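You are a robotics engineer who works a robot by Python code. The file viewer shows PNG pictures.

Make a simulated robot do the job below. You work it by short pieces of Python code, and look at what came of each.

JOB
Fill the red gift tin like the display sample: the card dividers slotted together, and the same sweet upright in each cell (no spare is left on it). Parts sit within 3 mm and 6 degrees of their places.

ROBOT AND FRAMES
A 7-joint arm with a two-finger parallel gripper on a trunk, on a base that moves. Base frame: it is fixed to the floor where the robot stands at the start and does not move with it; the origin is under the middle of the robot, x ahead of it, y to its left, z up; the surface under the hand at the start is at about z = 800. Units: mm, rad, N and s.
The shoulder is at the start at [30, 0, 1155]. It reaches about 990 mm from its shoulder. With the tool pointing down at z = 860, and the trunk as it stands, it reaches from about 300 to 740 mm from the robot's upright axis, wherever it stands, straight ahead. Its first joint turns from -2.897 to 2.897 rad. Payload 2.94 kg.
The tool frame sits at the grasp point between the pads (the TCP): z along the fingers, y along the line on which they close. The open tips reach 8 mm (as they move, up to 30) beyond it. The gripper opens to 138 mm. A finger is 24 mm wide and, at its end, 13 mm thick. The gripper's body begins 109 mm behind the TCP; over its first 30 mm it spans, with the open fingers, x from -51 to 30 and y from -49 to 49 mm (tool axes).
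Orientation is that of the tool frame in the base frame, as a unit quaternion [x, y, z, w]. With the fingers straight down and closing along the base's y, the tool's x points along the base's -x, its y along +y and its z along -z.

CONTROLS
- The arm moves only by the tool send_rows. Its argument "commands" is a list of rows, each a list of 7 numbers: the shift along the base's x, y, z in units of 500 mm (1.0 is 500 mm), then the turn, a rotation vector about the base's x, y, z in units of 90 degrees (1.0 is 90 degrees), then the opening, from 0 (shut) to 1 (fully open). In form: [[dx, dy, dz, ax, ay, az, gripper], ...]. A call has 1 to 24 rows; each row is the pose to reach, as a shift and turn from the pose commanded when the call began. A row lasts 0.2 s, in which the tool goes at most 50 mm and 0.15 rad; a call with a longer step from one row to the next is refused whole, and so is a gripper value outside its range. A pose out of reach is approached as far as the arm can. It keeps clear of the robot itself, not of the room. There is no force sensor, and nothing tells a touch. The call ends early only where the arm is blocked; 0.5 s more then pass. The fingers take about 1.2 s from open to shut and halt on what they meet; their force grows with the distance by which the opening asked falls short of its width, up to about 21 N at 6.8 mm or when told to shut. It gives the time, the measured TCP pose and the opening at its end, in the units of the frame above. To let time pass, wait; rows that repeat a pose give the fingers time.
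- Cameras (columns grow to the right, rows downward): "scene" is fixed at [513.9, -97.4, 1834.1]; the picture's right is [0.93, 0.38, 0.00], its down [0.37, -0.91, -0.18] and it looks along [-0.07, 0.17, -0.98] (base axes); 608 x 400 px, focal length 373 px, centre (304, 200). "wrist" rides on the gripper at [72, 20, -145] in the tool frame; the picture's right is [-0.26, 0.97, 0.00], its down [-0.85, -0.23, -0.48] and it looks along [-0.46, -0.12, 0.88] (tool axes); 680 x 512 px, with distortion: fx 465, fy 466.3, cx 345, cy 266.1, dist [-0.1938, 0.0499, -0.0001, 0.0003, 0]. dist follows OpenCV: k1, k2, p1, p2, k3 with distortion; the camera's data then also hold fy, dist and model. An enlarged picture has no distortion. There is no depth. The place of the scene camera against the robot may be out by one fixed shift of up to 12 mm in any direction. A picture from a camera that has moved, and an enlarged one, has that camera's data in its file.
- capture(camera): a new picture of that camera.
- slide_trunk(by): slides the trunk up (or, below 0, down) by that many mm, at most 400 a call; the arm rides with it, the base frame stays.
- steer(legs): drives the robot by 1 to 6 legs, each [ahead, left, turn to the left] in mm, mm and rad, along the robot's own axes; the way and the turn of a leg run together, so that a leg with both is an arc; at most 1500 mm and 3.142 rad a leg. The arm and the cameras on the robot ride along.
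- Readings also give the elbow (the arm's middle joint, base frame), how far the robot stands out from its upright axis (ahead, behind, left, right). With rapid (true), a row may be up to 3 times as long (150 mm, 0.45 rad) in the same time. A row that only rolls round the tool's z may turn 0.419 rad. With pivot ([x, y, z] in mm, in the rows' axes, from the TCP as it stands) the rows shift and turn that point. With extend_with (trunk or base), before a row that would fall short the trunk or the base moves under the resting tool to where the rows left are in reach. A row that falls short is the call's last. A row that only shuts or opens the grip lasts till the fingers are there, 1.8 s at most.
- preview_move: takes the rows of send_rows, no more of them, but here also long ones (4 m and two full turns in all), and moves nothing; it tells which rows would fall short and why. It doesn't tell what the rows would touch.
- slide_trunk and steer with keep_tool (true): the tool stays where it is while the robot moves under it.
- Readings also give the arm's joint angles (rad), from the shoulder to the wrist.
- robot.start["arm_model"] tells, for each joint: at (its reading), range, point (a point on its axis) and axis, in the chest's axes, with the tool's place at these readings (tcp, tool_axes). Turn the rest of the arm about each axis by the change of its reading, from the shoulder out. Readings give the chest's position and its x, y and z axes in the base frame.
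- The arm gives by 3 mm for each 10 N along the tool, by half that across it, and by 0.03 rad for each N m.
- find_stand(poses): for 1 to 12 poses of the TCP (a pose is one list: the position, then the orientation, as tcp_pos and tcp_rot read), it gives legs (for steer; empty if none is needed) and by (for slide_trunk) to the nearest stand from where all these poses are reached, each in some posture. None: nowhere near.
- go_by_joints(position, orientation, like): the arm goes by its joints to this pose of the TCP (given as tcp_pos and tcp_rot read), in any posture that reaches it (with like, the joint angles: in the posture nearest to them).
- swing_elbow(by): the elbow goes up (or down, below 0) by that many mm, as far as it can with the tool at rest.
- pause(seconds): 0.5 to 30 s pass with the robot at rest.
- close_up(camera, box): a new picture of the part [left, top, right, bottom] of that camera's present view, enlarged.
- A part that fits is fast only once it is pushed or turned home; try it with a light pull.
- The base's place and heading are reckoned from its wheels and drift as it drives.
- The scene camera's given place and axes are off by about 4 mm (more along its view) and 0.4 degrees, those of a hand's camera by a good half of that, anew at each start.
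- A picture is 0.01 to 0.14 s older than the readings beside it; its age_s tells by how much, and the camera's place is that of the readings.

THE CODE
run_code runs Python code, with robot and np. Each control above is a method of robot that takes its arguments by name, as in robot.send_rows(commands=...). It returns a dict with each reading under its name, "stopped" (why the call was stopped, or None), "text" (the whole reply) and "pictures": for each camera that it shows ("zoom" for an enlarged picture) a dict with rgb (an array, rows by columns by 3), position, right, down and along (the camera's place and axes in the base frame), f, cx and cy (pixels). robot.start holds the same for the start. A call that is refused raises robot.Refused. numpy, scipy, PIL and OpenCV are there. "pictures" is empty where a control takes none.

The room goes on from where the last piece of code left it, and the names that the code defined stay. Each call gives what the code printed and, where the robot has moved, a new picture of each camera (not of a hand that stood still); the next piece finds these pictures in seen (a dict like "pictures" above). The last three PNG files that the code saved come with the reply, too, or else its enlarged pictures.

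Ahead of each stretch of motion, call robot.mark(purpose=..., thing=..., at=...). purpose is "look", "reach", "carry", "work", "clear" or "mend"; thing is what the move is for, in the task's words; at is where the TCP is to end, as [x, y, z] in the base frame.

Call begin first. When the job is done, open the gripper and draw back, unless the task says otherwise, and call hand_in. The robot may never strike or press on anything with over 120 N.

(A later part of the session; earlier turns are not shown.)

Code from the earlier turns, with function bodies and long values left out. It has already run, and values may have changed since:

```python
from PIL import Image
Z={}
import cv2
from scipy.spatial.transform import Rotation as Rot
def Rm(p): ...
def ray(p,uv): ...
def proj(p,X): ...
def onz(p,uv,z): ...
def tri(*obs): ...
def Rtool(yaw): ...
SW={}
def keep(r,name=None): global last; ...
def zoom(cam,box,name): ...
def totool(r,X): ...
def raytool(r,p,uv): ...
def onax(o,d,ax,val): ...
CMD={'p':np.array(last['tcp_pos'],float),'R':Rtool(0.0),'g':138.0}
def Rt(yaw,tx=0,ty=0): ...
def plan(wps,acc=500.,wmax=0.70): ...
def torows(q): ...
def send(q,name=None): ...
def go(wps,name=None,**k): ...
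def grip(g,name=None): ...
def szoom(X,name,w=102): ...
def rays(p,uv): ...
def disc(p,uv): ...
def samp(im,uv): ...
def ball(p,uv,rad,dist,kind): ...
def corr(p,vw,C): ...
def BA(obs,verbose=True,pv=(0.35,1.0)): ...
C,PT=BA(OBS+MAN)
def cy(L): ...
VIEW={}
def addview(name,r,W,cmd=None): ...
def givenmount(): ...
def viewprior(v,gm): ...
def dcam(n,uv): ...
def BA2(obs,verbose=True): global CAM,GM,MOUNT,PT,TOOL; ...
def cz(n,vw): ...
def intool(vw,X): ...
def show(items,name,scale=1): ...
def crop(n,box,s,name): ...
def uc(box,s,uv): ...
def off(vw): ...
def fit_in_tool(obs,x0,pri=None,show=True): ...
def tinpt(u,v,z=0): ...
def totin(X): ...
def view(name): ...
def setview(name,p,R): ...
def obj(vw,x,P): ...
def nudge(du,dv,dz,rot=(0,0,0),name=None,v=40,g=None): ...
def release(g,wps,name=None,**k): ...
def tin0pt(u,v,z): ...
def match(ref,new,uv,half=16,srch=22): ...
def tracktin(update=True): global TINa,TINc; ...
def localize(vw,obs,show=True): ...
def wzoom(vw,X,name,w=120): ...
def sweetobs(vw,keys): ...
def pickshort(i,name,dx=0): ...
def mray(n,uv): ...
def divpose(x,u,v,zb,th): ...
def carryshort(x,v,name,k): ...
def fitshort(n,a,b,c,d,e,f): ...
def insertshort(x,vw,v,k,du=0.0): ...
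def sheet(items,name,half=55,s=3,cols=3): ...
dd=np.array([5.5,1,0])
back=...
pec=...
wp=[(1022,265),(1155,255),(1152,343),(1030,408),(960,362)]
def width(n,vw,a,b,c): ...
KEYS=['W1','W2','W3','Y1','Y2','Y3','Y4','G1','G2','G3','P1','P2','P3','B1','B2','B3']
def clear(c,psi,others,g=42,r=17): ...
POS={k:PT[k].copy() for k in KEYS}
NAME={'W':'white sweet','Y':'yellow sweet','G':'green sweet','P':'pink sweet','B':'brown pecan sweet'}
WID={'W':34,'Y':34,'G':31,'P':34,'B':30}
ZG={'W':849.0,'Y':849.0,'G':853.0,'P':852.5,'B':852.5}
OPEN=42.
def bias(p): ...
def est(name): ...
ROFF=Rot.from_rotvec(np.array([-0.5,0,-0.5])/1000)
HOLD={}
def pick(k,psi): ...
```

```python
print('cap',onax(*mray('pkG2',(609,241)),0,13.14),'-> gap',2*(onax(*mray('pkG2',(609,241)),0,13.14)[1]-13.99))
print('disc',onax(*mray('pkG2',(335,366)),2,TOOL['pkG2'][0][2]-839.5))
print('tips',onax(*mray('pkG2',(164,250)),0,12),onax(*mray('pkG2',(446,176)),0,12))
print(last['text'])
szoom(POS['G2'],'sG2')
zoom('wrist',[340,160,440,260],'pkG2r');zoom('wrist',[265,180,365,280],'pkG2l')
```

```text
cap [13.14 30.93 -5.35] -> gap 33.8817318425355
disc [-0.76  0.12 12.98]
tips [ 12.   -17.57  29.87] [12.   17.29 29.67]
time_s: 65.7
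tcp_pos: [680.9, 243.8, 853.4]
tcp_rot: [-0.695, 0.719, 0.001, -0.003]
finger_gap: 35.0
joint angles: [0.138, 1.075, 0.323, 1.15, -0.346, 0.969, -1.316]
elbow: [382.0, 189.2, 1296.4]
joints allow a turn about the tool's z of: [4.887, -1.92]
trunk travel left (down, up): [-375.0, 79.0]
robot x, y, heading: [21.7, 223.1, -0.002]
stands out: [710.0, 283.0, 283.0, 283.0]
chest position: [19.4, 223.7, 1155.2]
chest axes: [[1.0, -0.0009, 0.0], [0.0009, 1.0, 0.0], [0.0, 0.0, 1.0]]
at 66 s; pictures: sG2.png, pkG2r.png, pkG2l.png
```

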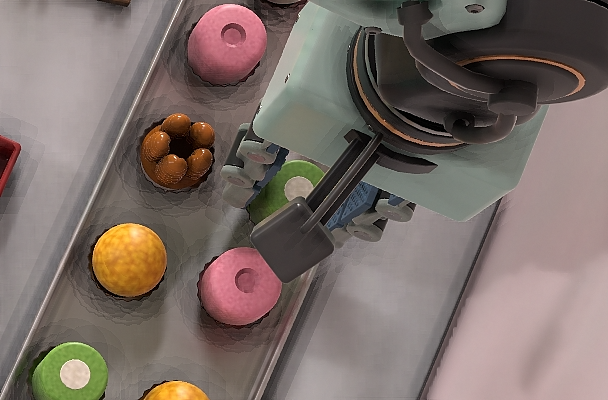

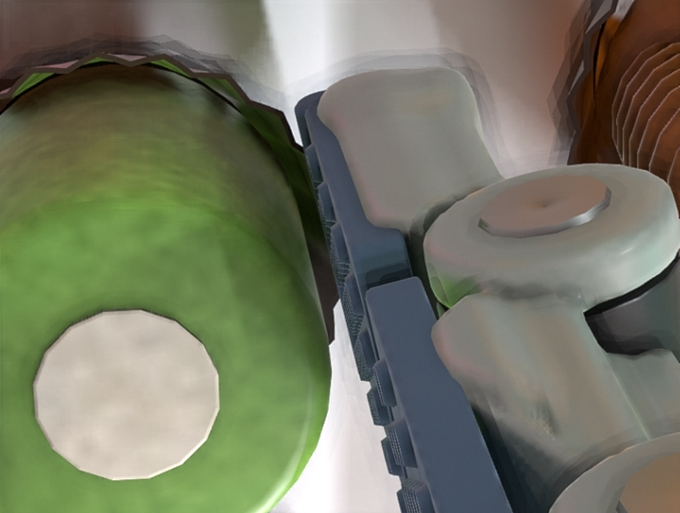

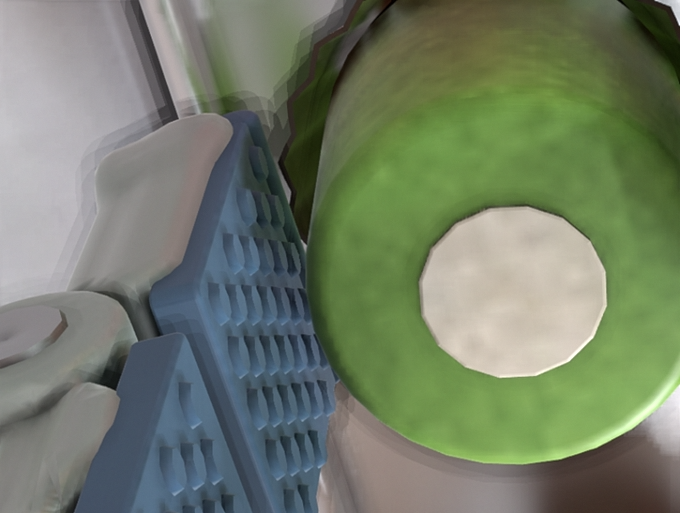

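```python
def cell(row,col): return tinpt((col-1)*48.45,(2-row)*48.4,0)
def place(row,col,psi=None,zmin=851.0):
    k=HOLD['k'];psi=HOLD['psi'] if psi is None else psi;R=Rtool(psi)
    tg=cell(row,col)-R.apply([HOLD['x'],0,0]);tg[2]=max(HOLD['z']+0.2,zmin);HOLD['zt']=tg[2];HOLD['cell']=(row,col)
    tg=tg-bias(tg)-PLOFF
    robot.mark(purpose='carry',thing=NAME[k[0]],at=[float(x) for x in tg])
    p0=CMD['p'].copy()
    go([dict(p=[p0[0],p0[1],912],r=20,v=150),dict(p=[tg[0],tg[1],914],R=ROFF.inv()*R,r=20),dict(p=tg,v=80)],'place'+k)
    return check()
def check():
    p,R=est('pl'+HOLD['k']);s=p+R.apply([HOLD['x'],0,p[2]-812]);e=(s-cell(*HOLD['cell']))[:2]
    print('   error in cell',e,'z',round(p[2]-HOLD['zt'],2),'gap',last['finger_gap']);return np.r_[e,p[2]-HOLD['zt']]
PLOFF=np.array([-0.3,0.3,0.])
e=place(2,1)
zoom('wrist',[230,90,470,300],'plG2')
```

```text
placeG2 68.4 [476.9, 101.3, 852.1] [-0.695, 0.719, 0.001, -0.003] 35.0 [0.515, 0.688, 0.29, 1.983, -0.374, 0.525, -1.499] [19.4, 223.6, 1155.3] STOP: None
   rows 12 meas-cmd [ 0.73  0.04 -1.13] rot mrad [-3.23  5.7   0.47]
plG2 est-cmd [ 0.01 -0.05 -0.33] [-1.1   3.97 -0.37]
   error in cell [ 0.15 -0.37] z -0.33 gap 35.0
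at 68 s; pictures: scene, wrist, plG2.png
```

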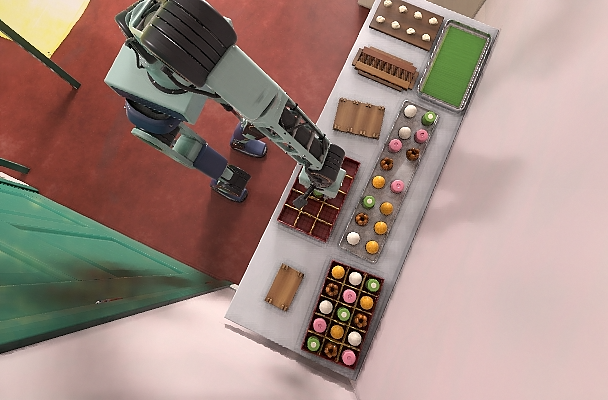

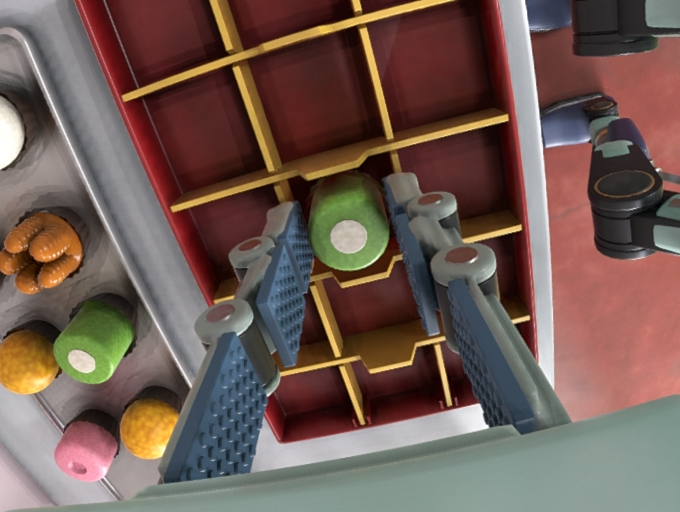

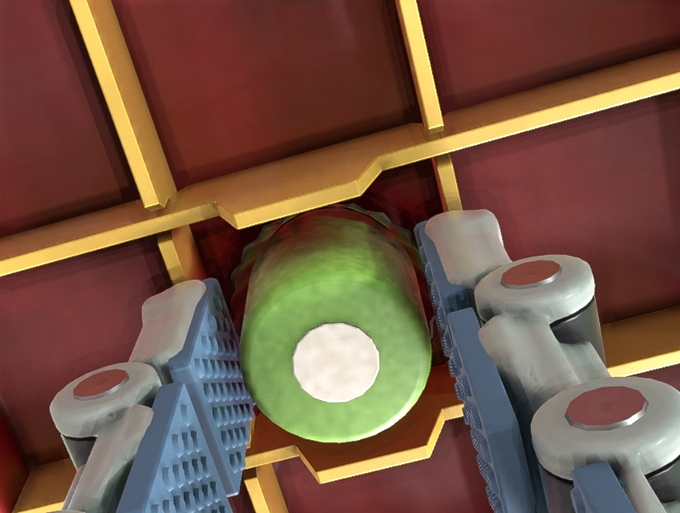

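```python
WID={k:34.0 for k in WID}
PLACED={}
def letgo():
    k=HOLD['k']
    robot.mark(purpose='clear',thing=NAME[k[0]],at=[float(CMD['p'][0]),float(CMD['p'][1]),898])
    grip(OPEN,'rel'+k);PLACED[k]=HOLD['cell']
def measure(k,name=None):
    c=cell(*PLACED[k]);t=k[0];z={'G':839.5,'W':820.8,'Y':820.8,'P':836.2,'B':834.6}[t];c[2]=z
    n=name or 'm'+k;szoom(c,n);p=cz(n,'S');uv=proj(p,c)[0]
    if t=='G': u=disc(p,uv)
    elif t in'WY':
        b=ball(p,uv,17,np.linalg.norm(c-p['position']),t);u=None if b is None else b[0]
    else:
        ref={'P':('s6_tray1','P3'),'B':('s6_tray0','B3')}[t];pr=cz(ref[0],'S');ur=proj(pr,POS[ref[1]])[0];hf=17 if t=='P' else 33
        ui=np.round(ur).astype(int);T=pr['rgb'][ui[1]-hf:ui[1]+hf+1,ui[0]-hf:ui[0]+hf+1].astype(np.float32)
        vi=np.round(uv).astype(int);S=p['rgb'][vi[1]-hf-14:vi[1]+hf+15,vi[0]-hf-14:vi[0]+hf+15].astype(np.float32)
        m=cv2.matchTemplate(S,T,cv2.TM_CCOEFF_NORMED);j,i=np.unravel_index(m.argmax(),m.shape);u=vi+[i-14,j-14]+(ur-ui);print('   score',round(float(m.max()),2))
    if u is None: print(k,'not seen');return None
    e=(totin(onz(p,u,z))-totin(c))[:2];print('  ',k,PLACED[k],'off',e,'=',round(float(np.linalg.norm(e)),2));return e
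letgo();pick('P2',88);measure('G2')
zoom('wrist',[250,130,450,280],'pkP2')
```

```text
relG2 69.0 [476.9, 101.0, 852.0] [-0.695, 0.719, 0.0, -0.002] 42.0 [0.511, 0.688, 0.286, 1.986, -0.375, 0.52, -1.496] [19.3, 223.8, 1155.2] STOP: None
   rows 1 meas-cmd [ 0.73 -0.26 -1.23] rot mrad [-3.28  2.88  0.46]
pickP2 72.1 [625.2, 305.4, 852.5] [-0.695, 0.719, 0.0, -0.003] 35.6 [0.058, 0.951, 0.316, 1.415, -0.353, 0.834, -1.164] [19.3, 223.7, 1155.2] STOP: None
   rows 11 meas-cmd [-1.77  1.37 -0.35] rot mrad [-4.67  4.31  0.46]
pkP2 est-cmd [-2.47  0.62 -0.18] [-3.51  3.84  0.98]
   sweet in tool [-0.07 -2.59 32.11] gap 35.6
   G2 (2, 1) off [ 0.03 -0.26] = 0.26
at 72 s; pictures: scene, wrist, mG2.png, pkP2.png
```

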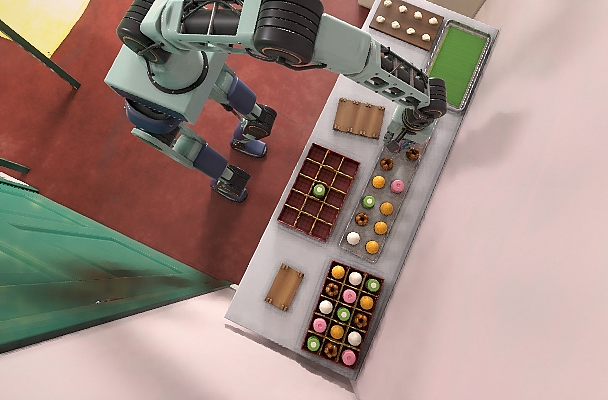

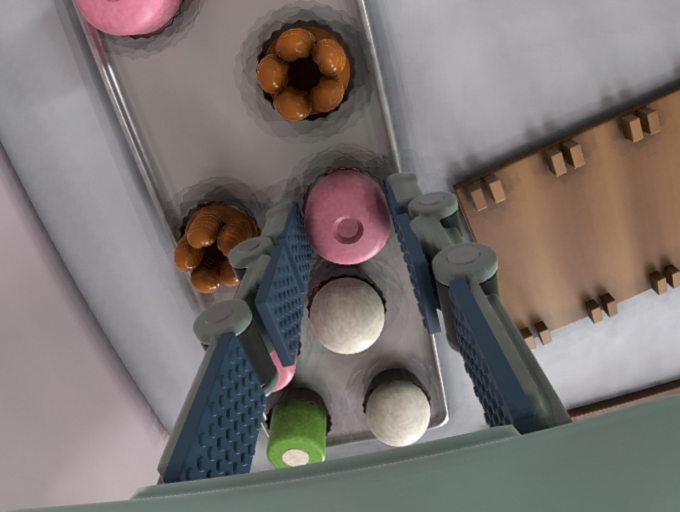

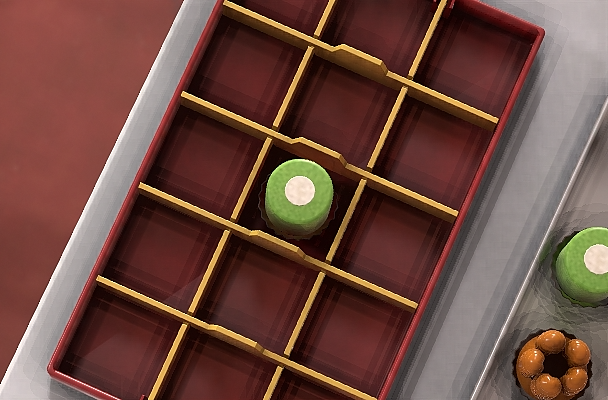

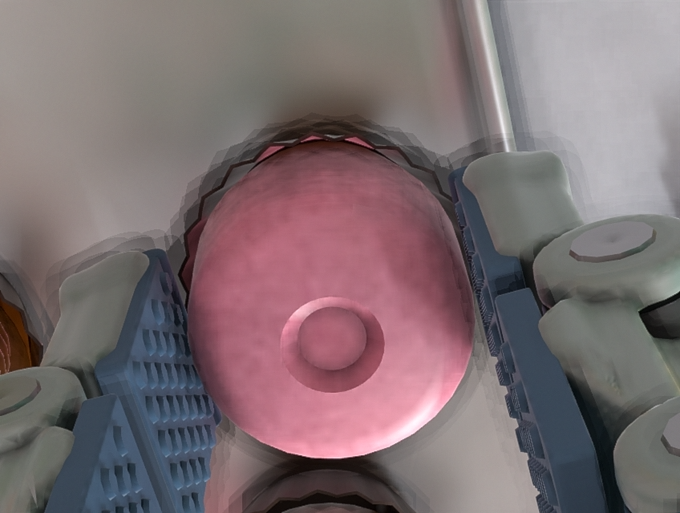

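```python
print('dimple',onax(*mray('pkP2',(332,344)),2,TOOL['pkP2'][0][2]-836.2))
TAKEN={'G2','P2'}
def pick(k,psi):
    oth=[POS[j] for j in KEYS if j!=k and j not in TAKEN]
    gs_=np.array([42,45.2,46,47,48,49,50]);sc_=[min((g-36)/2,clear(POS[k],psi,oth,g,18)+0.5) for g in gs_];g=gs_[int(np.argmax(sc_))]
    print('   opening',g,'margin',max(sc_))
    tg=np.r_[POS[k][:2],ZG[k[0]]];tg=tg-bias(tg)-[-0.7,0.3,0.0]
    robot.mark(purpose='reach',thing=NAME[k[0]],at=[float(x) for x in tg])
    p0=CMD['p'].copy()
    q=plan([dict(p=[p0[0],p0[1],898],r=20,v=170),dict(p=[tg[0],tg[1],907],R=ROFF.inv()*Rtool(psi),g=g,r=20),dict(p=tg,v=80)])
    # the fingers keep their opening until they are above the sweets
    q[:,6]=np.where((q[:,2]<880)&(np.linalg.norm(q[:,:2]-p0[:2],axis=1)<10),CMD['g'],g)
    q=np.vstack([q,np.r_[q[-1][:6],WID[k[0]]-3]])
    r=send(q,'pick'+k);p,R=est('pk'+k);TAKEN.add(k)
    d=R.inv().apply(np.r_[POS[k][:2],820]-p);print('   sweet in tool',d,'gap',r['finger_gap'])
    HOLD.update(k=k,psi=psi,x=d[0],y=d[1],z=p[2],gap=r['finger_gap'])
    return r
def settle(e,lim=1.4):
    if np.linalg.norm(e[:2])>lim:
        go([dict(p=CMD['p']-np.r_[e[:2],max(e[2],0)*0.5],v=20)],'nudge');e=check()
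    return e
e=settle(place(1,1))
```

```text
dimple [ 0.68  0.19 15.92]
placeP2 74.7 [477.3, 151.1, 854.1] [-0.695, 0.719, 0.0, -0.003] 35.6 [0.401, 0.672, 0.286, 2.016, -0.377, 0.508, -1.379] [19.4, 223.7, 1155.2] STOP: None
   rows 11 meas-cmd [-0.45  0.6   1.23] rot mrad [-4.67  4.31  0.46]
plP2 est-cmd [-0.46  0.08  0.72] [-3.9   4.04  0.8 ]
   error in cell [-0.32 -0.36] z 0.72 gap 35.6
at 75 s; pictures: scene, wrist
```

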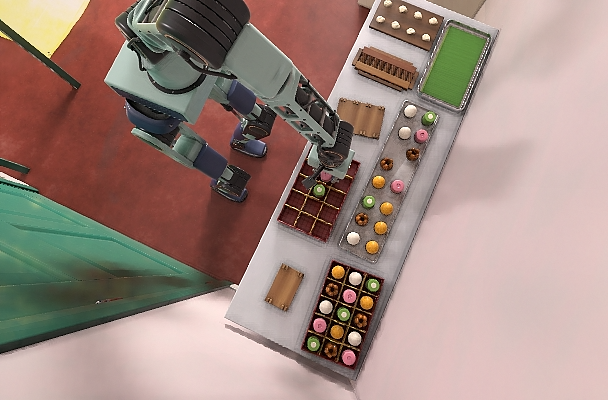

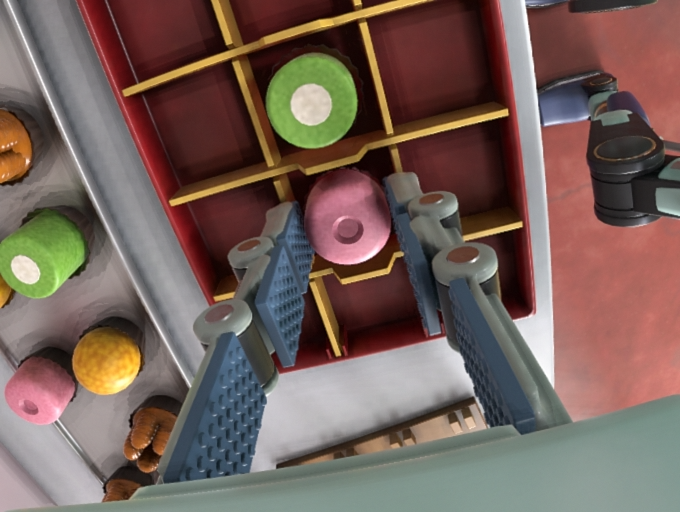

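```python
ZG['W']=ZG['Y']=850.3
letgo();pick('W1',60);measure('P2')
zoom('wrist',[250,130,450,280],'pkW1')
```

```text
relP2 75.5 [477.4, 151.1, 854.3] [-0.695, 0.719, 0.0, -0.003] 41.6 [0.401, 0.672, 0.286, 2.016, -0.377, 0.508, -1.379] [19.3, 223.7, 1155.2] STOP: None
   rows 1 meas-cmd [-0.35  0.6   1.43] rot mrad [-4.67  4.31  0.46]
   opening 42.0 margin 3.0
pickW1 79.0 [633.9, 420.9, 851.7] [-0.5, 0.866, -0.002, 0.001] 35.0 [-0.208, 1.021, 0.211, 1.239, -0.232, 0.902, -0.585] [19.4, 223.7, 1155.2] STOP: None
   rows 13 meas-cmd [0.05 1.28 0.85] rot mrad [-2.96 -3.73 -0.48]
pkW1 est-cmd [-0.48  1.58  1.09] [-2.34 -3.75 -0.05]
   sweet in tool [ 1.23 -0.32 31.39] gap 35.0
   score 0.93
   P2 (1, 1) off [ 1.08 -0.05] = 1.08
at 79 s; pictures: scene, wrist, mP2.png, pkW1.png
```

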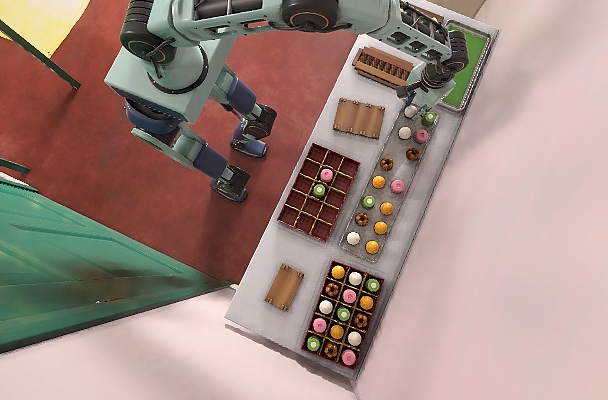

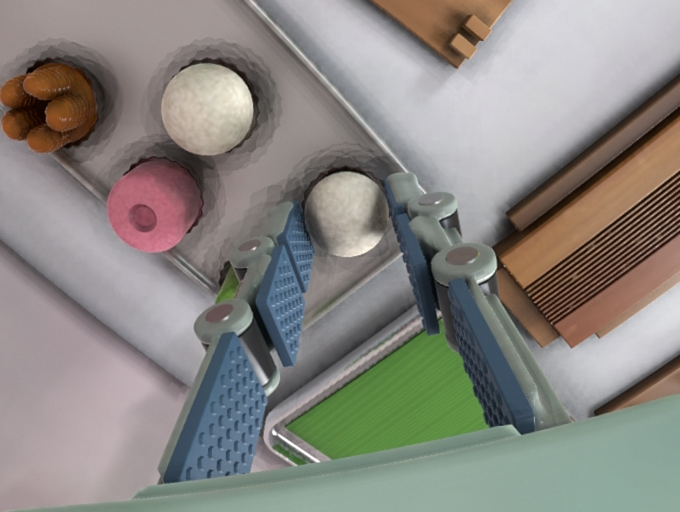

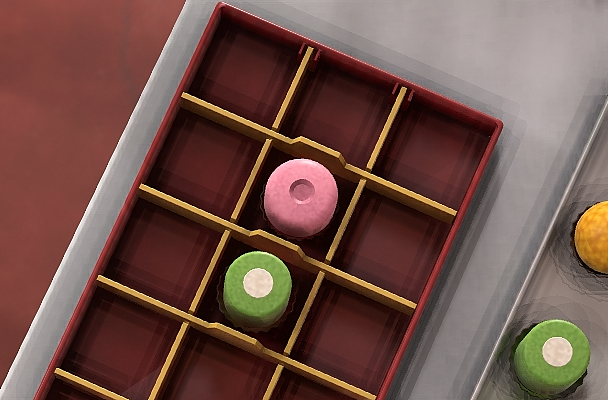

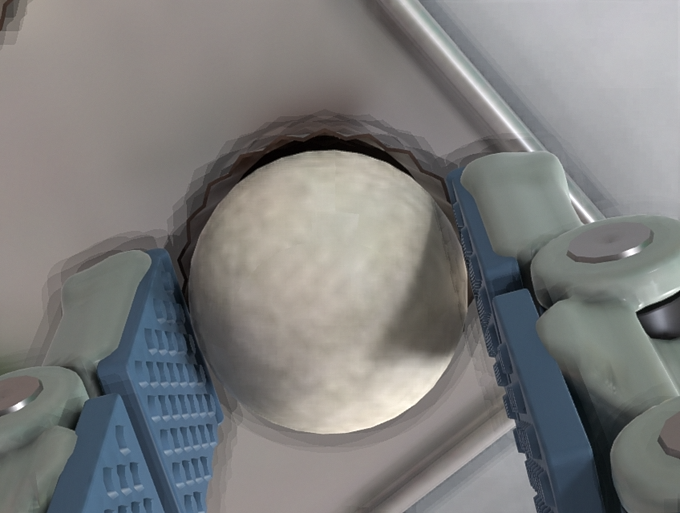

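```python
print('pink by dimple',totin(onz(cz('mP2','S'),(301.5,191),836.2)))
def inhand(k):
    n='pk'+k;p=cz(n,n);t=k[0]
    if t in 'WY':
        X=np.r_[POS[k][:2],820.8];b=ball(p,proj(p,X)[0],17,np.linalg.norm(X-p['position']),t)
        if b is not None: print('   ball in tool',onax(*mray(n,b[0]),2,TOOL[n][0][2]-820.8),b[2])
inhand('W1')
e=settle(place(0,1,88))
```

```text
pink by dimple [  0.95  48.46 836.2 ]
   ball in tool [ 1.09 -0.11 30.59] 0.0027450508474430937
placeW1 81.8 [480.2, 201.6, 851.0] [-0.696, 0.718, -0.001, -0.002] 35.0 [0.283, 0.665, 0.279, 2.032, -0.374, 0.494, -1.267] [19.4, 223.7, 1155.2] STOP: None
   rows 12 meas-cmd [ 0.78  1.72 -1.14] rot mrad [-4.72  1.49  3.29]
plW1 est-cmd [-0.21  0.98 -0.35] [-4.43  0.9   2.46]
   error in cell [0.06 0.53] z -0.35 gap 35.0
at 82 s; pictures: scene, wrist
```

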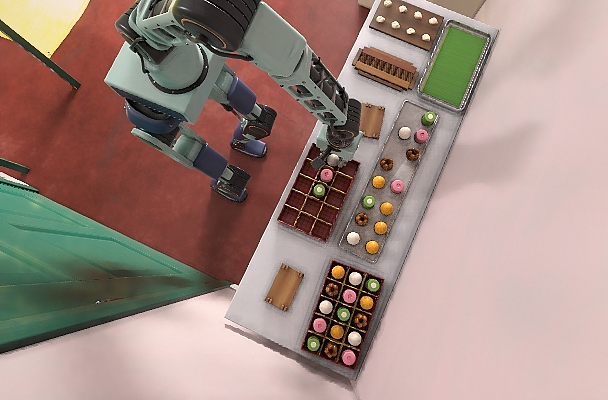

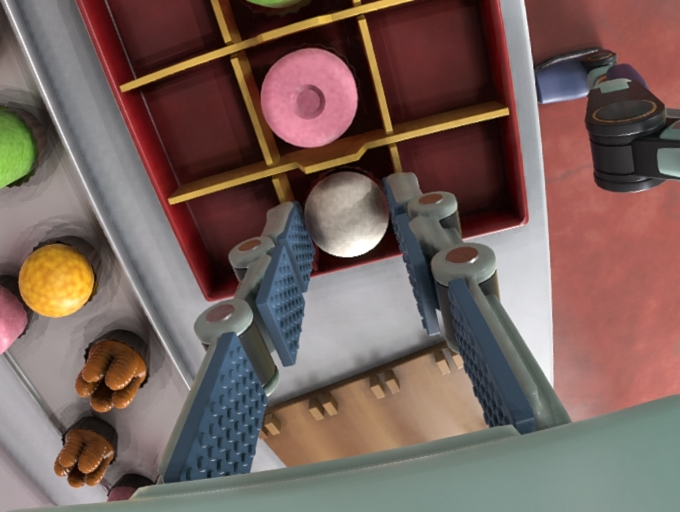

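```python
def margin(k,psi):
    oth=[POS[j] for j in KEYS if j!=k and j not in TAKEN]
    return max(min((g-36)/2,clear(POS[k],psi,oth,g,18)+0.5) for g in [42,45.2,46,47,48,49,50])
print([(ps,round(margin('Y3',ps),1)) for ps in range(30,100,5)])
letgo();pick('Y3',45);measure('W1');zoom('wrist',[250,130,450,280],'pkY3');inhand('Y3')
if 33<HOLD['gap']<37: e=settle(place(3,1,88))
```

```text
[(30, 3.0), (35, np.float64(4.2)), (40, np.float64(5.8)), (45, 7.0), (50, np.float64(5.4)), (55, np.float64(3.6)), (60, 3.0), (65, np.float64(2.5)), (70, np.float64(2.6)), (75, 3.0), (80, 3.0), (85, 3.0), (90, 3.0), (95, 3.0)]
relW1 82.6 [480.0, 201.7, 850.9] [-0.696, 0.718, -0.001, -0.002] 42.0 [0.283, 0.665, 0.279, 2.032, -0.374, 0.494, -1.267] [19.3, 223.7, 1155.2] STOP: None
   rows 1 meas-cmd [ 0.58  1.82 -1.24] rot mrad [-4.72  1.49  3.29]
   opening 50.0 margin 7.0
pickY3 85.7 [671.8, 73.7, 851.3] [-0.383, 0.924, 0.0, -0.001] 34.6 [0.312, 1.082, 0.148, 1.103, -0.161, 0.965, -0.937] [19.4, 223.7, 1155.2] STOP: None
   rows 12 meas-cmd [0.59 3.48 0.45] rot mrad [-1.27  1.85 -0.01]
pkY3 est-cmd [0.03 3.12 0.78] [-1.65 -0.32 -0.85]
   sweet in tool [ 2.5  -1.44 31.08] gap 34.6
   W1 (0, 1) off [ 1.67 -2.79] = 3.25
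   ball in tool [ 2.27 -0.15 30.28] 0.007157396359225303
placeY3 88.6 [472.7, 57.6, 852.8] [-0.694, 0.72, -0.001, -0.002] 34.2 [0.593, 0.705, 0.278, 1.943, -0.36, 0.541, -1.604] [19.3, 223.8, 1155.2] STOP: None
   rows 12 meas-cmd [-2.05  1.29  0.97] rot mrad [-4.72  1.49 -2.36]
plY3 est-cmd [-1.73  0.61  0.63] [-4.19  1.24 -1.79]
   error in cell [-1.48  0.16] z 0.63 gap 34.2
nudge 89.3 [477.2, 57.3, 852.4] [-0.694, 0.72, -0.001, -0.002] 34.2 [0.593, 0.71, 0.278, 1.934, -0.36, 0.546, -1.604] [19.3, 223.7, 1155.2] STOP: None
   rows 1 meas-cmd [0.97 1.14 0.89] rot mrad [-4.72  1.49 -2.36]
plY3 est-cmd [-0.27  1.36  0.78] [-3.61  1.47 -1.32]
   error in cell [1.45 0.78] z 0.46 gap 34.2
at 89 s; pictures: scene, wrist, mW1.png, pkY3.png
```

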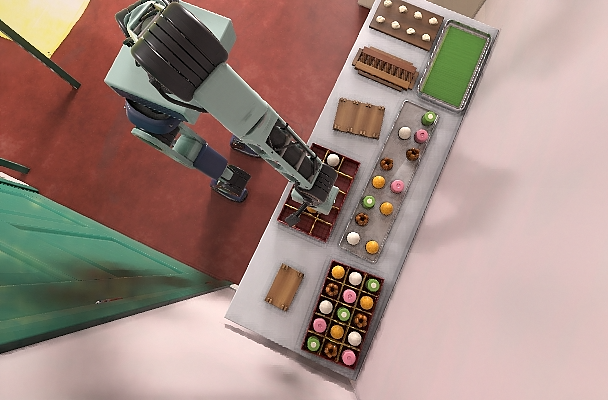

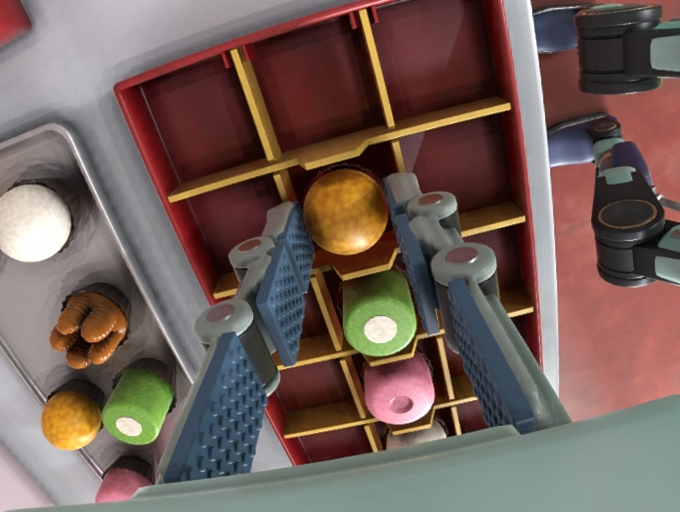

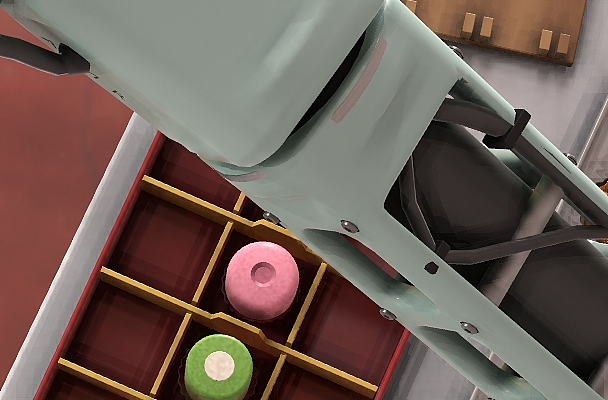

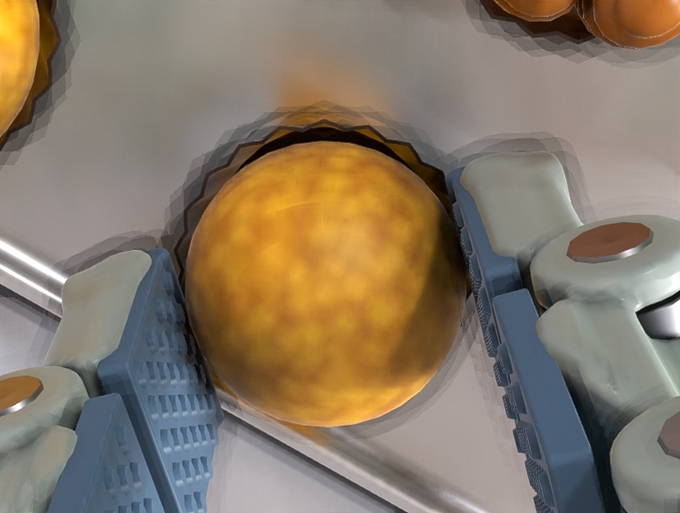

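```python
PT['G2']=cell(2,1)+[0.03,-0.26,839.5]
ob=sweetobs('plY3',['W3','G2','G3'])
localize('plY3',ob)
p,R=TOOL['plY3'];s=p+R.apply([2.27,-0.15,30.3]);print('yellow',totin(s)-totin(cell(3,1)))
measure('W1');measure('P2')
Image.fromarray(Z['mW1']['rgb']).save('a.png')
```

```text
plY3 corr [ 0.06 -0.68 -0.85  0.44  0.64 -0.96] res [0.13 0.08 0.06] true-cmd [-0.21  0.68 -0.08] [-3.18  2.11 -2.28]
yellow [  1.77   1.07 821.14]
   W1 (0, 1) off [0.35 0.87] = 0.93
   score 0.17
   P2 (1, 1) off [ 4.96 -1.98] = 5.34
at 89 s; pictures: mW1.png, mP2.png, a.png
```

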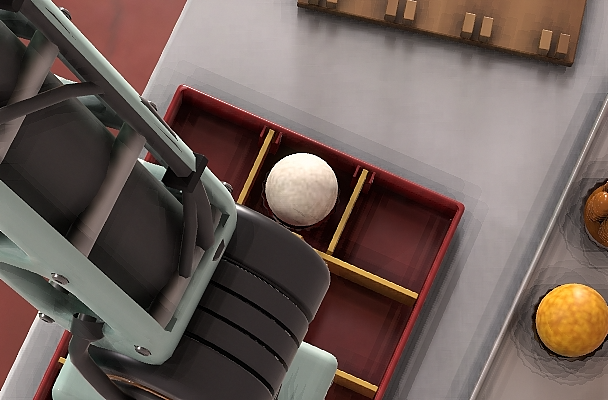

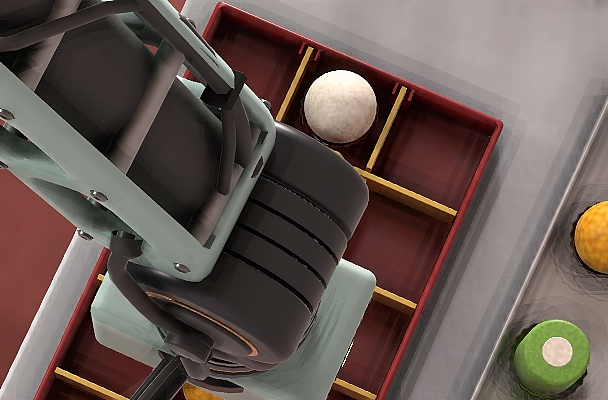

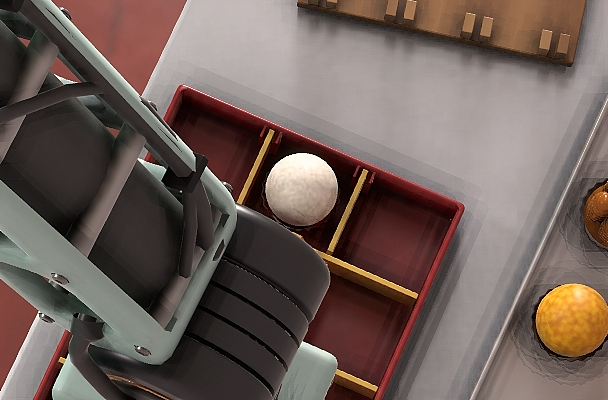

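```python
go([dict(p=CMD['p']+[-1.1,-0.8,-0.2],v=20)],'nudge');e=check()
ob=sweetobs('plY3',['W3','G2'])
localize('plY3',ob)
p,R=TOOL['plY3'];s=p+R.apply([2.27,-0.15,30.3]);print('yellow',totin(s)-totin(cell(3,1)))
```

```text
nudge 89.8 [476.8, 57.2, 852.4] [-0.694, 0.72, -0.002, -0.001] 34.2 [0.593, 0.709, 0.279, 1.937, -0.36, 0.545, -1.606] [19.4, 223.8, 1155.2] STOP: None
   rows 1 meas-cmd [1.67 1.84 1.09] rot mrad [-4.77 -1.34 -2.36]
plY3 est-cmd [0.79 0.86 1.31] [-3.53 -1.11 -1.98]
   error in cell [ 1.51 -0.52] z 0.79 gap 34.2
plY3 corr [-0.3   0.52 -1.26  0.48  1.31 -0.84] res [0.12 0.09] true-cmd [0.49 1.38 0.05] [-3.05  0.19 -2.81]
yellow [  1.44   0.96 821.07]
at 90 s; pictures: scene, wrist, plY3_W3.png, plY3_G2.png
```

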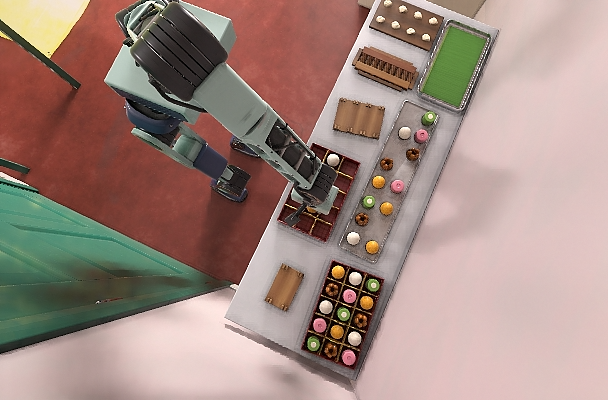

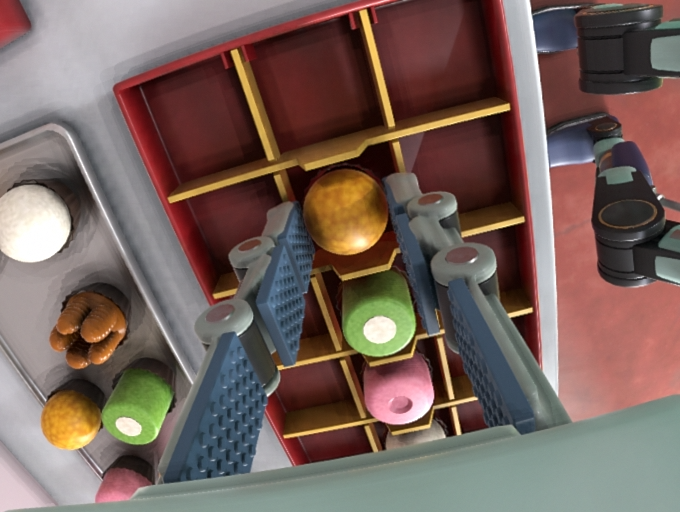

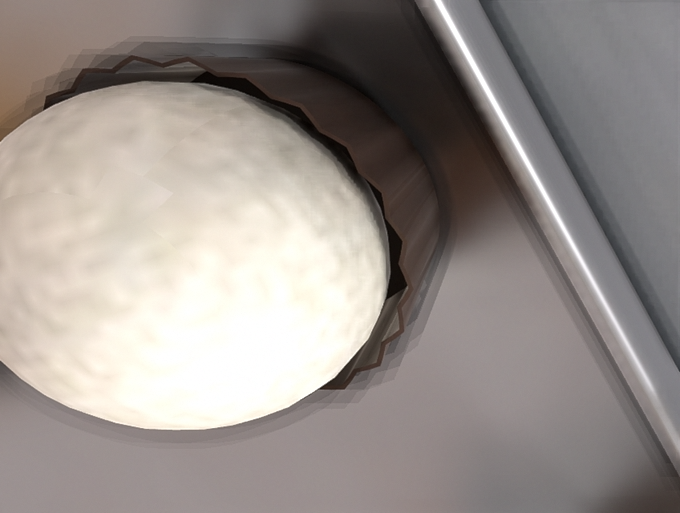

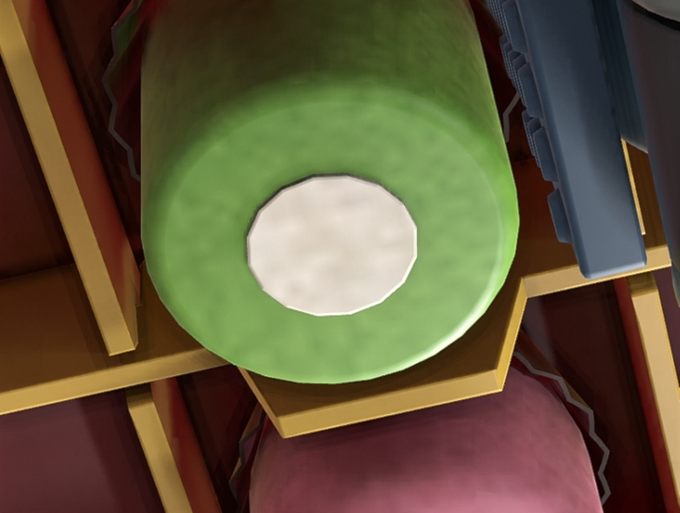

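```python
PLOFF=np.array([-0.3,0.7,0.3])
def pick(k,psi):
    oth=[POS[j] for j in KEYS if j!=k and j not in TAKEN]
    gs_=np.array([42,45.2,46,47,48,49,50]);sc_=[min((g-36)/2,clear(POS[k],psi,oth,g,18)+0.5) for g in gs_];g=gs_[int(np.argmax(sc_))]
    print('   opening',g,'margin',max(sc_))
    tg=np.r_[POS[k][:2],ZG[k[0]]];tg=tg-bias(tg)-[-0.4,0.9,0.3]
    robot.mark(purpose='reach',thing=NAME[k[0]],at=[float(x) for x in tg])
    p0=CMD['p'].copy()
    q=plan([dict(p=[p0[0],p0[1],898],r=20,v=170),dict(p=[tg[0],tg[1],907],R=ROFF.inv()*Rtool(psi),g=g,r=20),dict(p=tg,v=80)])
    q[:,6]=np.where((q[:,2]<885)&(np.linalg.norm(q[:,:2]-p0[:2],axis=1)<10),CMD['g'],g)
    q=np.vstack([q,np.r_[q[-1][:6],WID[k[0]]-3]])
    r=send(q,'pick'+k);p,R=est('pk'+k);TAKEN.add(k)
    d=R.inv().apply(np.r_[POS[k][:2],820]-p);print('   sweet in tool',d,'gap',r['finger_gap'])
    HOLD.update(k=k,psi=psi,x=d[0],y=d[1],z=p[2],gap=r['finger_gap'])
    return r
def settle(e,lim=1.8):
    if np.linalg.norm(e[:2])>lim:
        go([dict(p=CMD['p']-np.r_[e[:2]*0.75,max(e[2],0)*0.5],v=20)],'nudge');e=check()
    return e
print([(ps,round(margin('B3',ps),1)) for ps in range(30,100,5)])
letgo();pick('B3',88);measure('Y3');zoom('wrist',[250,130,450,280],'pkB3')
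```

```text
[(30, np.float64(-1.3)), (35, np.float64(0.7)), (40, 3.0), (45, np.float64(5.9)), (50, 7.0), (55, 7.0), (60, 7.0), (65, 7.0), (70, 7.0), (75, 7.0), (80, 7.0), (85, 7.0), (90, 7.0), (95, 7.0)]
relY3 90.3 [475.9, 56.1, 851.7] [-0.694, 0.72, -0.002, -0.001] 42.2 [0.597, 0.707, 0.279, 1.941, -0.36, 0.543, -1.606] [19.4, 223.7, 1155.2] STOP: None
   rows 1 meas-cmd [0.77 0.74 0.39] rot mrad [-4.77 -1.34 -2.36]
   opening 50.0 margin 7.0
pickB3 92.8 [617.1, 73.4, 854.0] [-0.694, 0.72, -0.001, -0.002] 35.1 [0.447, 0.955, 0.304, 1.4, -0.34, 0.838, -1.571] [19.2, 223.8, 1155.2] STOP: None
   rows 9 meas-cmd [2.1  0.18 1.25] rot mrad [-4.72  1.49 -2.36]
pkB3 est-cmd [0.98 0.4  1.62] [-2.64  1.07 -2.97]
   sweet in tool [-0.52  1.36 33.82] gap 35.1
   Y3 (3, 1) off [-1.    0.29] = 1.04
at 93 s; pictures: scene, wrist, mY3.png, pkB3.png
```

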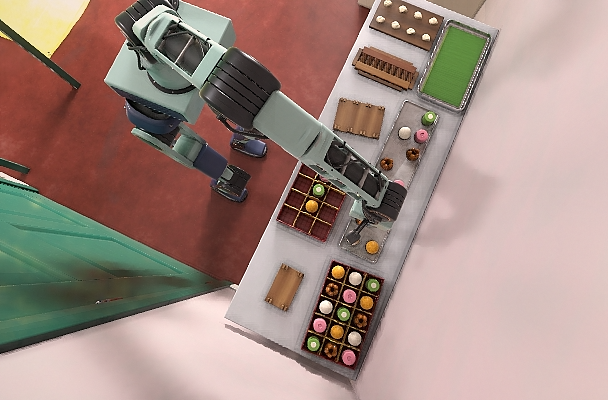

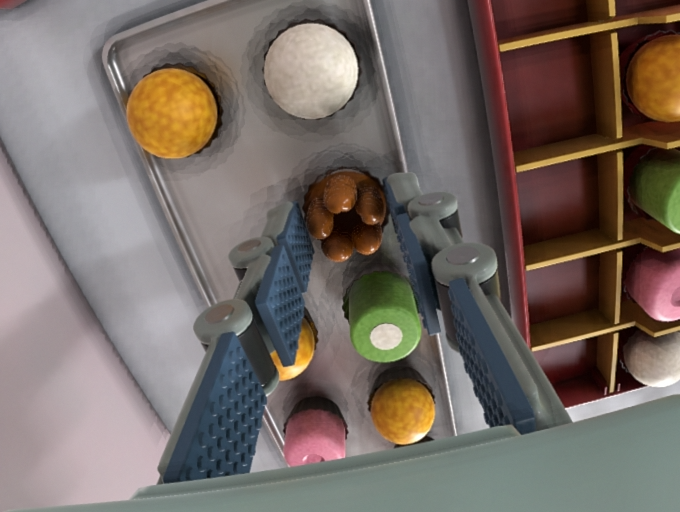

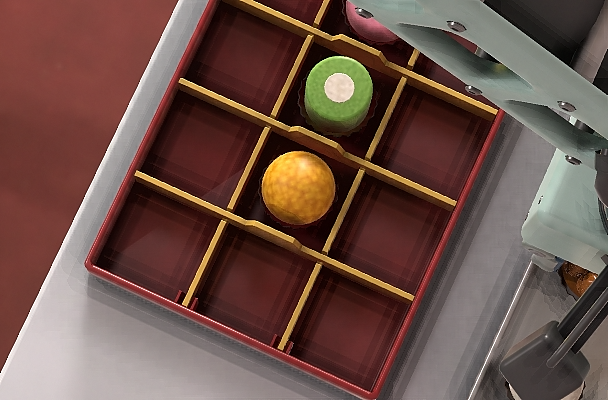

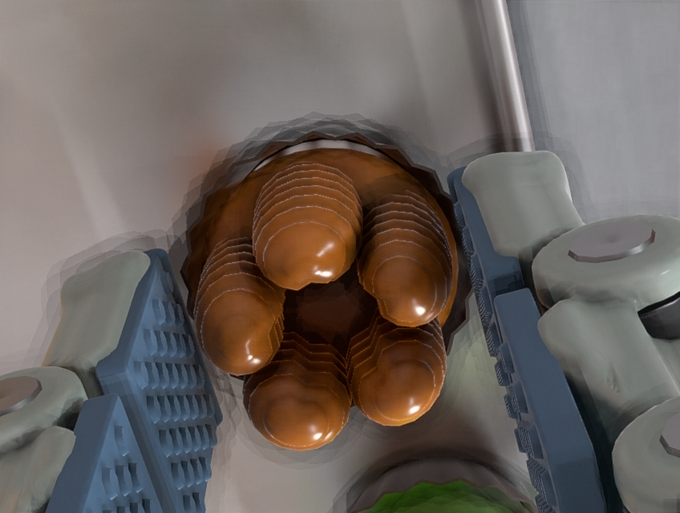

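```python
ZG.update(W=852.0,Y=852.0,G=853.0,P=852.7,B=852.7)
def place(row,col,psi=None,zmin=851.0):
    k=HOLD['k'];psi=HOLD['psi'] if psi is None else psi;R=Rtool(psi)
    tg=cell(row,col)-R.apply([HOLD['x'],0,0]);tg[2]=max(HOLD['z']-0.6,zmin);HOLD['zt']=HOLD['z'];HOLD['cell']=(row,col)
    tg=tg-bias(tg)-PLOFF
    robot.mark(purpose='carry',thing=NAME[k[0]],at=[float(x) for x in tg])
    p0=CMD['p'].copy()
    go([dict(p=[p0[0],p0[1],912],r=20,v=150),dict(p=[tg[0],tg[1],914],R=ROFF.inv()*R,r=20),dict(p=tg+[0,0,6],v=80),dict(p=tg,v=30)],'place'+k)
    return check()
def settle(e):
    lat=np.linalg.norm(e[:2])
    if lat>1.9 or (e[2]>0.8 and lat>1.3):
        go([dict(p=CMD['p']-np.r_[e[:2]*0.75,max(e[2],0)],v=20)],'nudge');e=check()
    return e
pc=np.mean([(307,252),(408,288),(400,385),(297,413),(238,338)],0)
print('pecans in tool',onax(*mray('pkB3',pc),2,TOOL['pkB3'][0][2]-834.6))
e=settle(place(4,1))
```

```text
pecans in tool [ 0.41 -0.09 19.22]
placeB3 95.3 [474.8, 5.0, 854.5] [-0.694, 0.72, -0.001, -0.002] 35.1 [0.698, 0.737, 0.288, 1.864, -0.356, 0.59, -1.719] [19.3, 223.7, 1155.2] STOP: None
   rows 10 meas-cmd [1.7  0.47 1.03] rot mrad [-4.72  1.49 -2.36]
plB3 est-cmd [0.67 0.07 1.08] [-3.63  1.07 -2.16]
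   error in cell [ 0.93 -0.76] z 0.18 gap 35.1
at 95 s; pictures: scene, wrist
```

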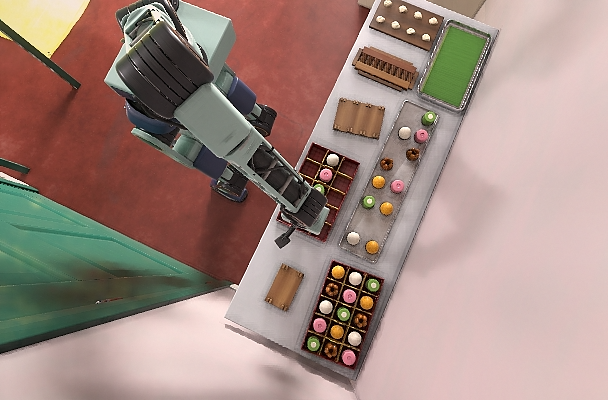

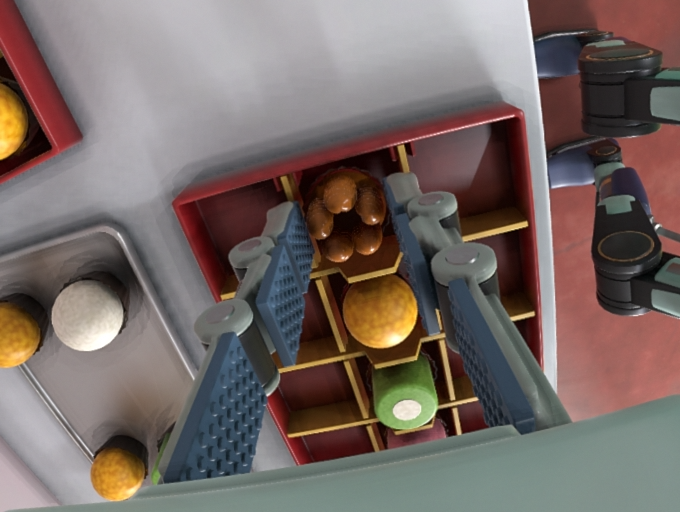

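```python
PT['Y3']=cell(3,1)+[-1.0,0.29,820.8]
ob=sweetobs('plB3',['W3','G2','Y3']);localize('plB3',ob)
zoom('wrist',[250,130,450,280],'plB3')
print(totin(onz(cz('plB3','plB3'),pc,834.6))-totin(cell(4,1)))
```

```text
plB3 corr [ 0.08 -0.02 -0.6   0.65  1.69 -1.87] res [0.11 1.57 0.34] true-cmd [0.75 0.05 0.48] [-2.97  2.76 -4.03]
[  1.25  -0.89 834.6 ]
at 95 s; pictures: plB3_G2.png, plB3_Y3.png, plB3.png
```

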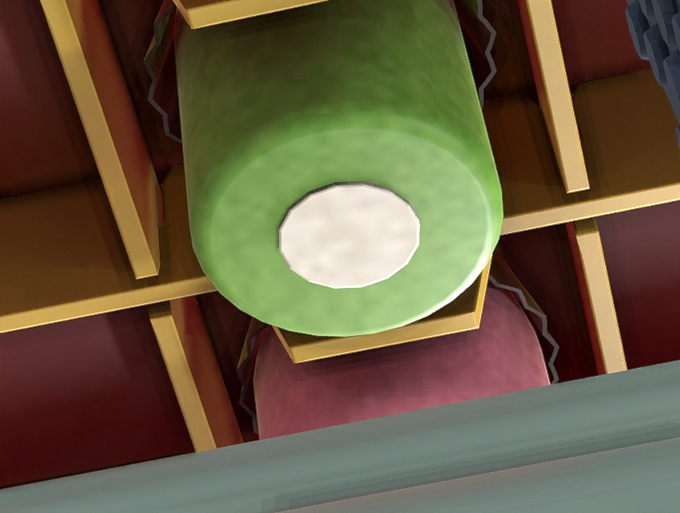

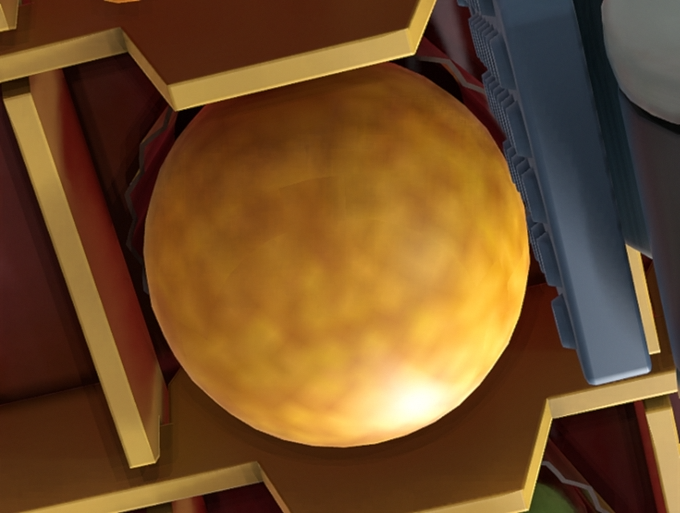

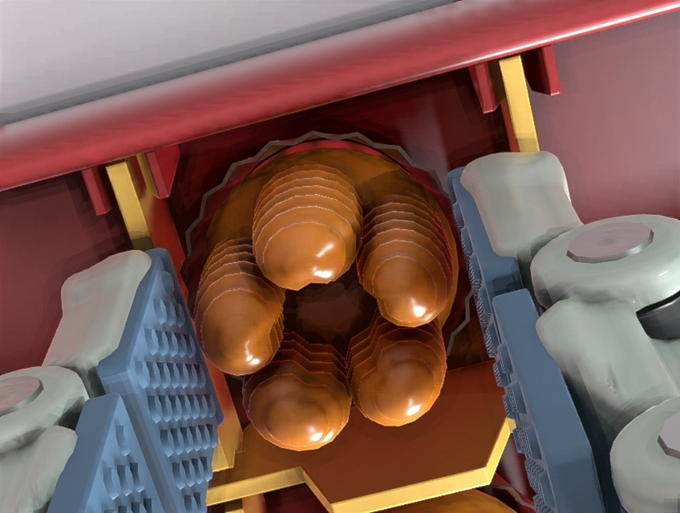

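```python
letgo();pick('W3',43);measure('B3');zoom('wrist',[250,130,450,280],'pkW3');inhand('W3')
if 33<HOLD['gap']<37: e=settle(place(3,2))
```

```text
relB3 95.8 [474.7, 4.9, 854.5] [-0.694, 0.72, -0.002, -0.001] 42.2 [0.698, 0.737, 0.286, 1.866, -0.356, 0.59, -1.719] [19.4, 223.7, 1155.2] STOP: None
   rows 1 meas-cmd [1.6  0.37 1.03] rot mrad [-4.77 -1.34 -2.36]
   opening 50.0 margin 7.0
pickW3 99.1 [611.8, 14.6, 851.7] [-0.365, 0.931, -0.001, 0.0] 33.9 [0.433, 0.97, 0.133, 1.332, -0.147, 0.848, -1.007] [19.4, 223.7, 1155.2] STOP: None
   rows 12 meas-cmd [-0.13  0.07 -0.55] rot mrad [-2.36 -0.73 -3.72]
pkW3 est-cmd [-0.44 -0.06  0.64] [-1.16 -0.45 -3.4 ]
   sweet in tool [-0.69  0.7  32.34] gap 33.9
   score 0.71
   B3 (4, 1) off [ 1.02 -0.32] = 1.07
   ball in tool [ 0.39 -0.18 31.54] 0.003200881482817533
placeW3 101.4 [524.0, 54.5, 852.7] [-0.365, 0.931, -0.002, 0.0] 33.9 [0.438, 0.768, 0.127, 1.763, -0.154, 0.62, -0.969] [19.3, 223.8, 1155.2] STOP: None
   rows 9 meas-cmd [1.42 3.09 0.71] rot mrad [-4.22 -1.47 -3.72]
plW3 est-cmd [0.77 2.63 1.37] [-2.53 -1.38 -4.49]
   error in cell [1.13 1.84] z 0.47 gap 33.9
nudge 102.1 [522.9, 52.2, 852.9] [-0.365, 0.931, -0.002, 0.0] 33.9 [0.443, 0.77, 0.127, 1.763, -0.154, 0.618, -0.972] [19.2, 223.8, 1155.2] STOP: None
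   rows 1 meas-cmd [1.17 2.18 1.38] rot mrad [-4.22 -1.47 -3.72]
plW3 est-cmd [0.73 1.8  1.45] [-1.84 -2.62 -3.88]
   error in cell [ 0.29 -0.34] z 0.08 gap 33.9
at 102 s; pictures: scene, wrist, mB3.png, pkW3.png
```

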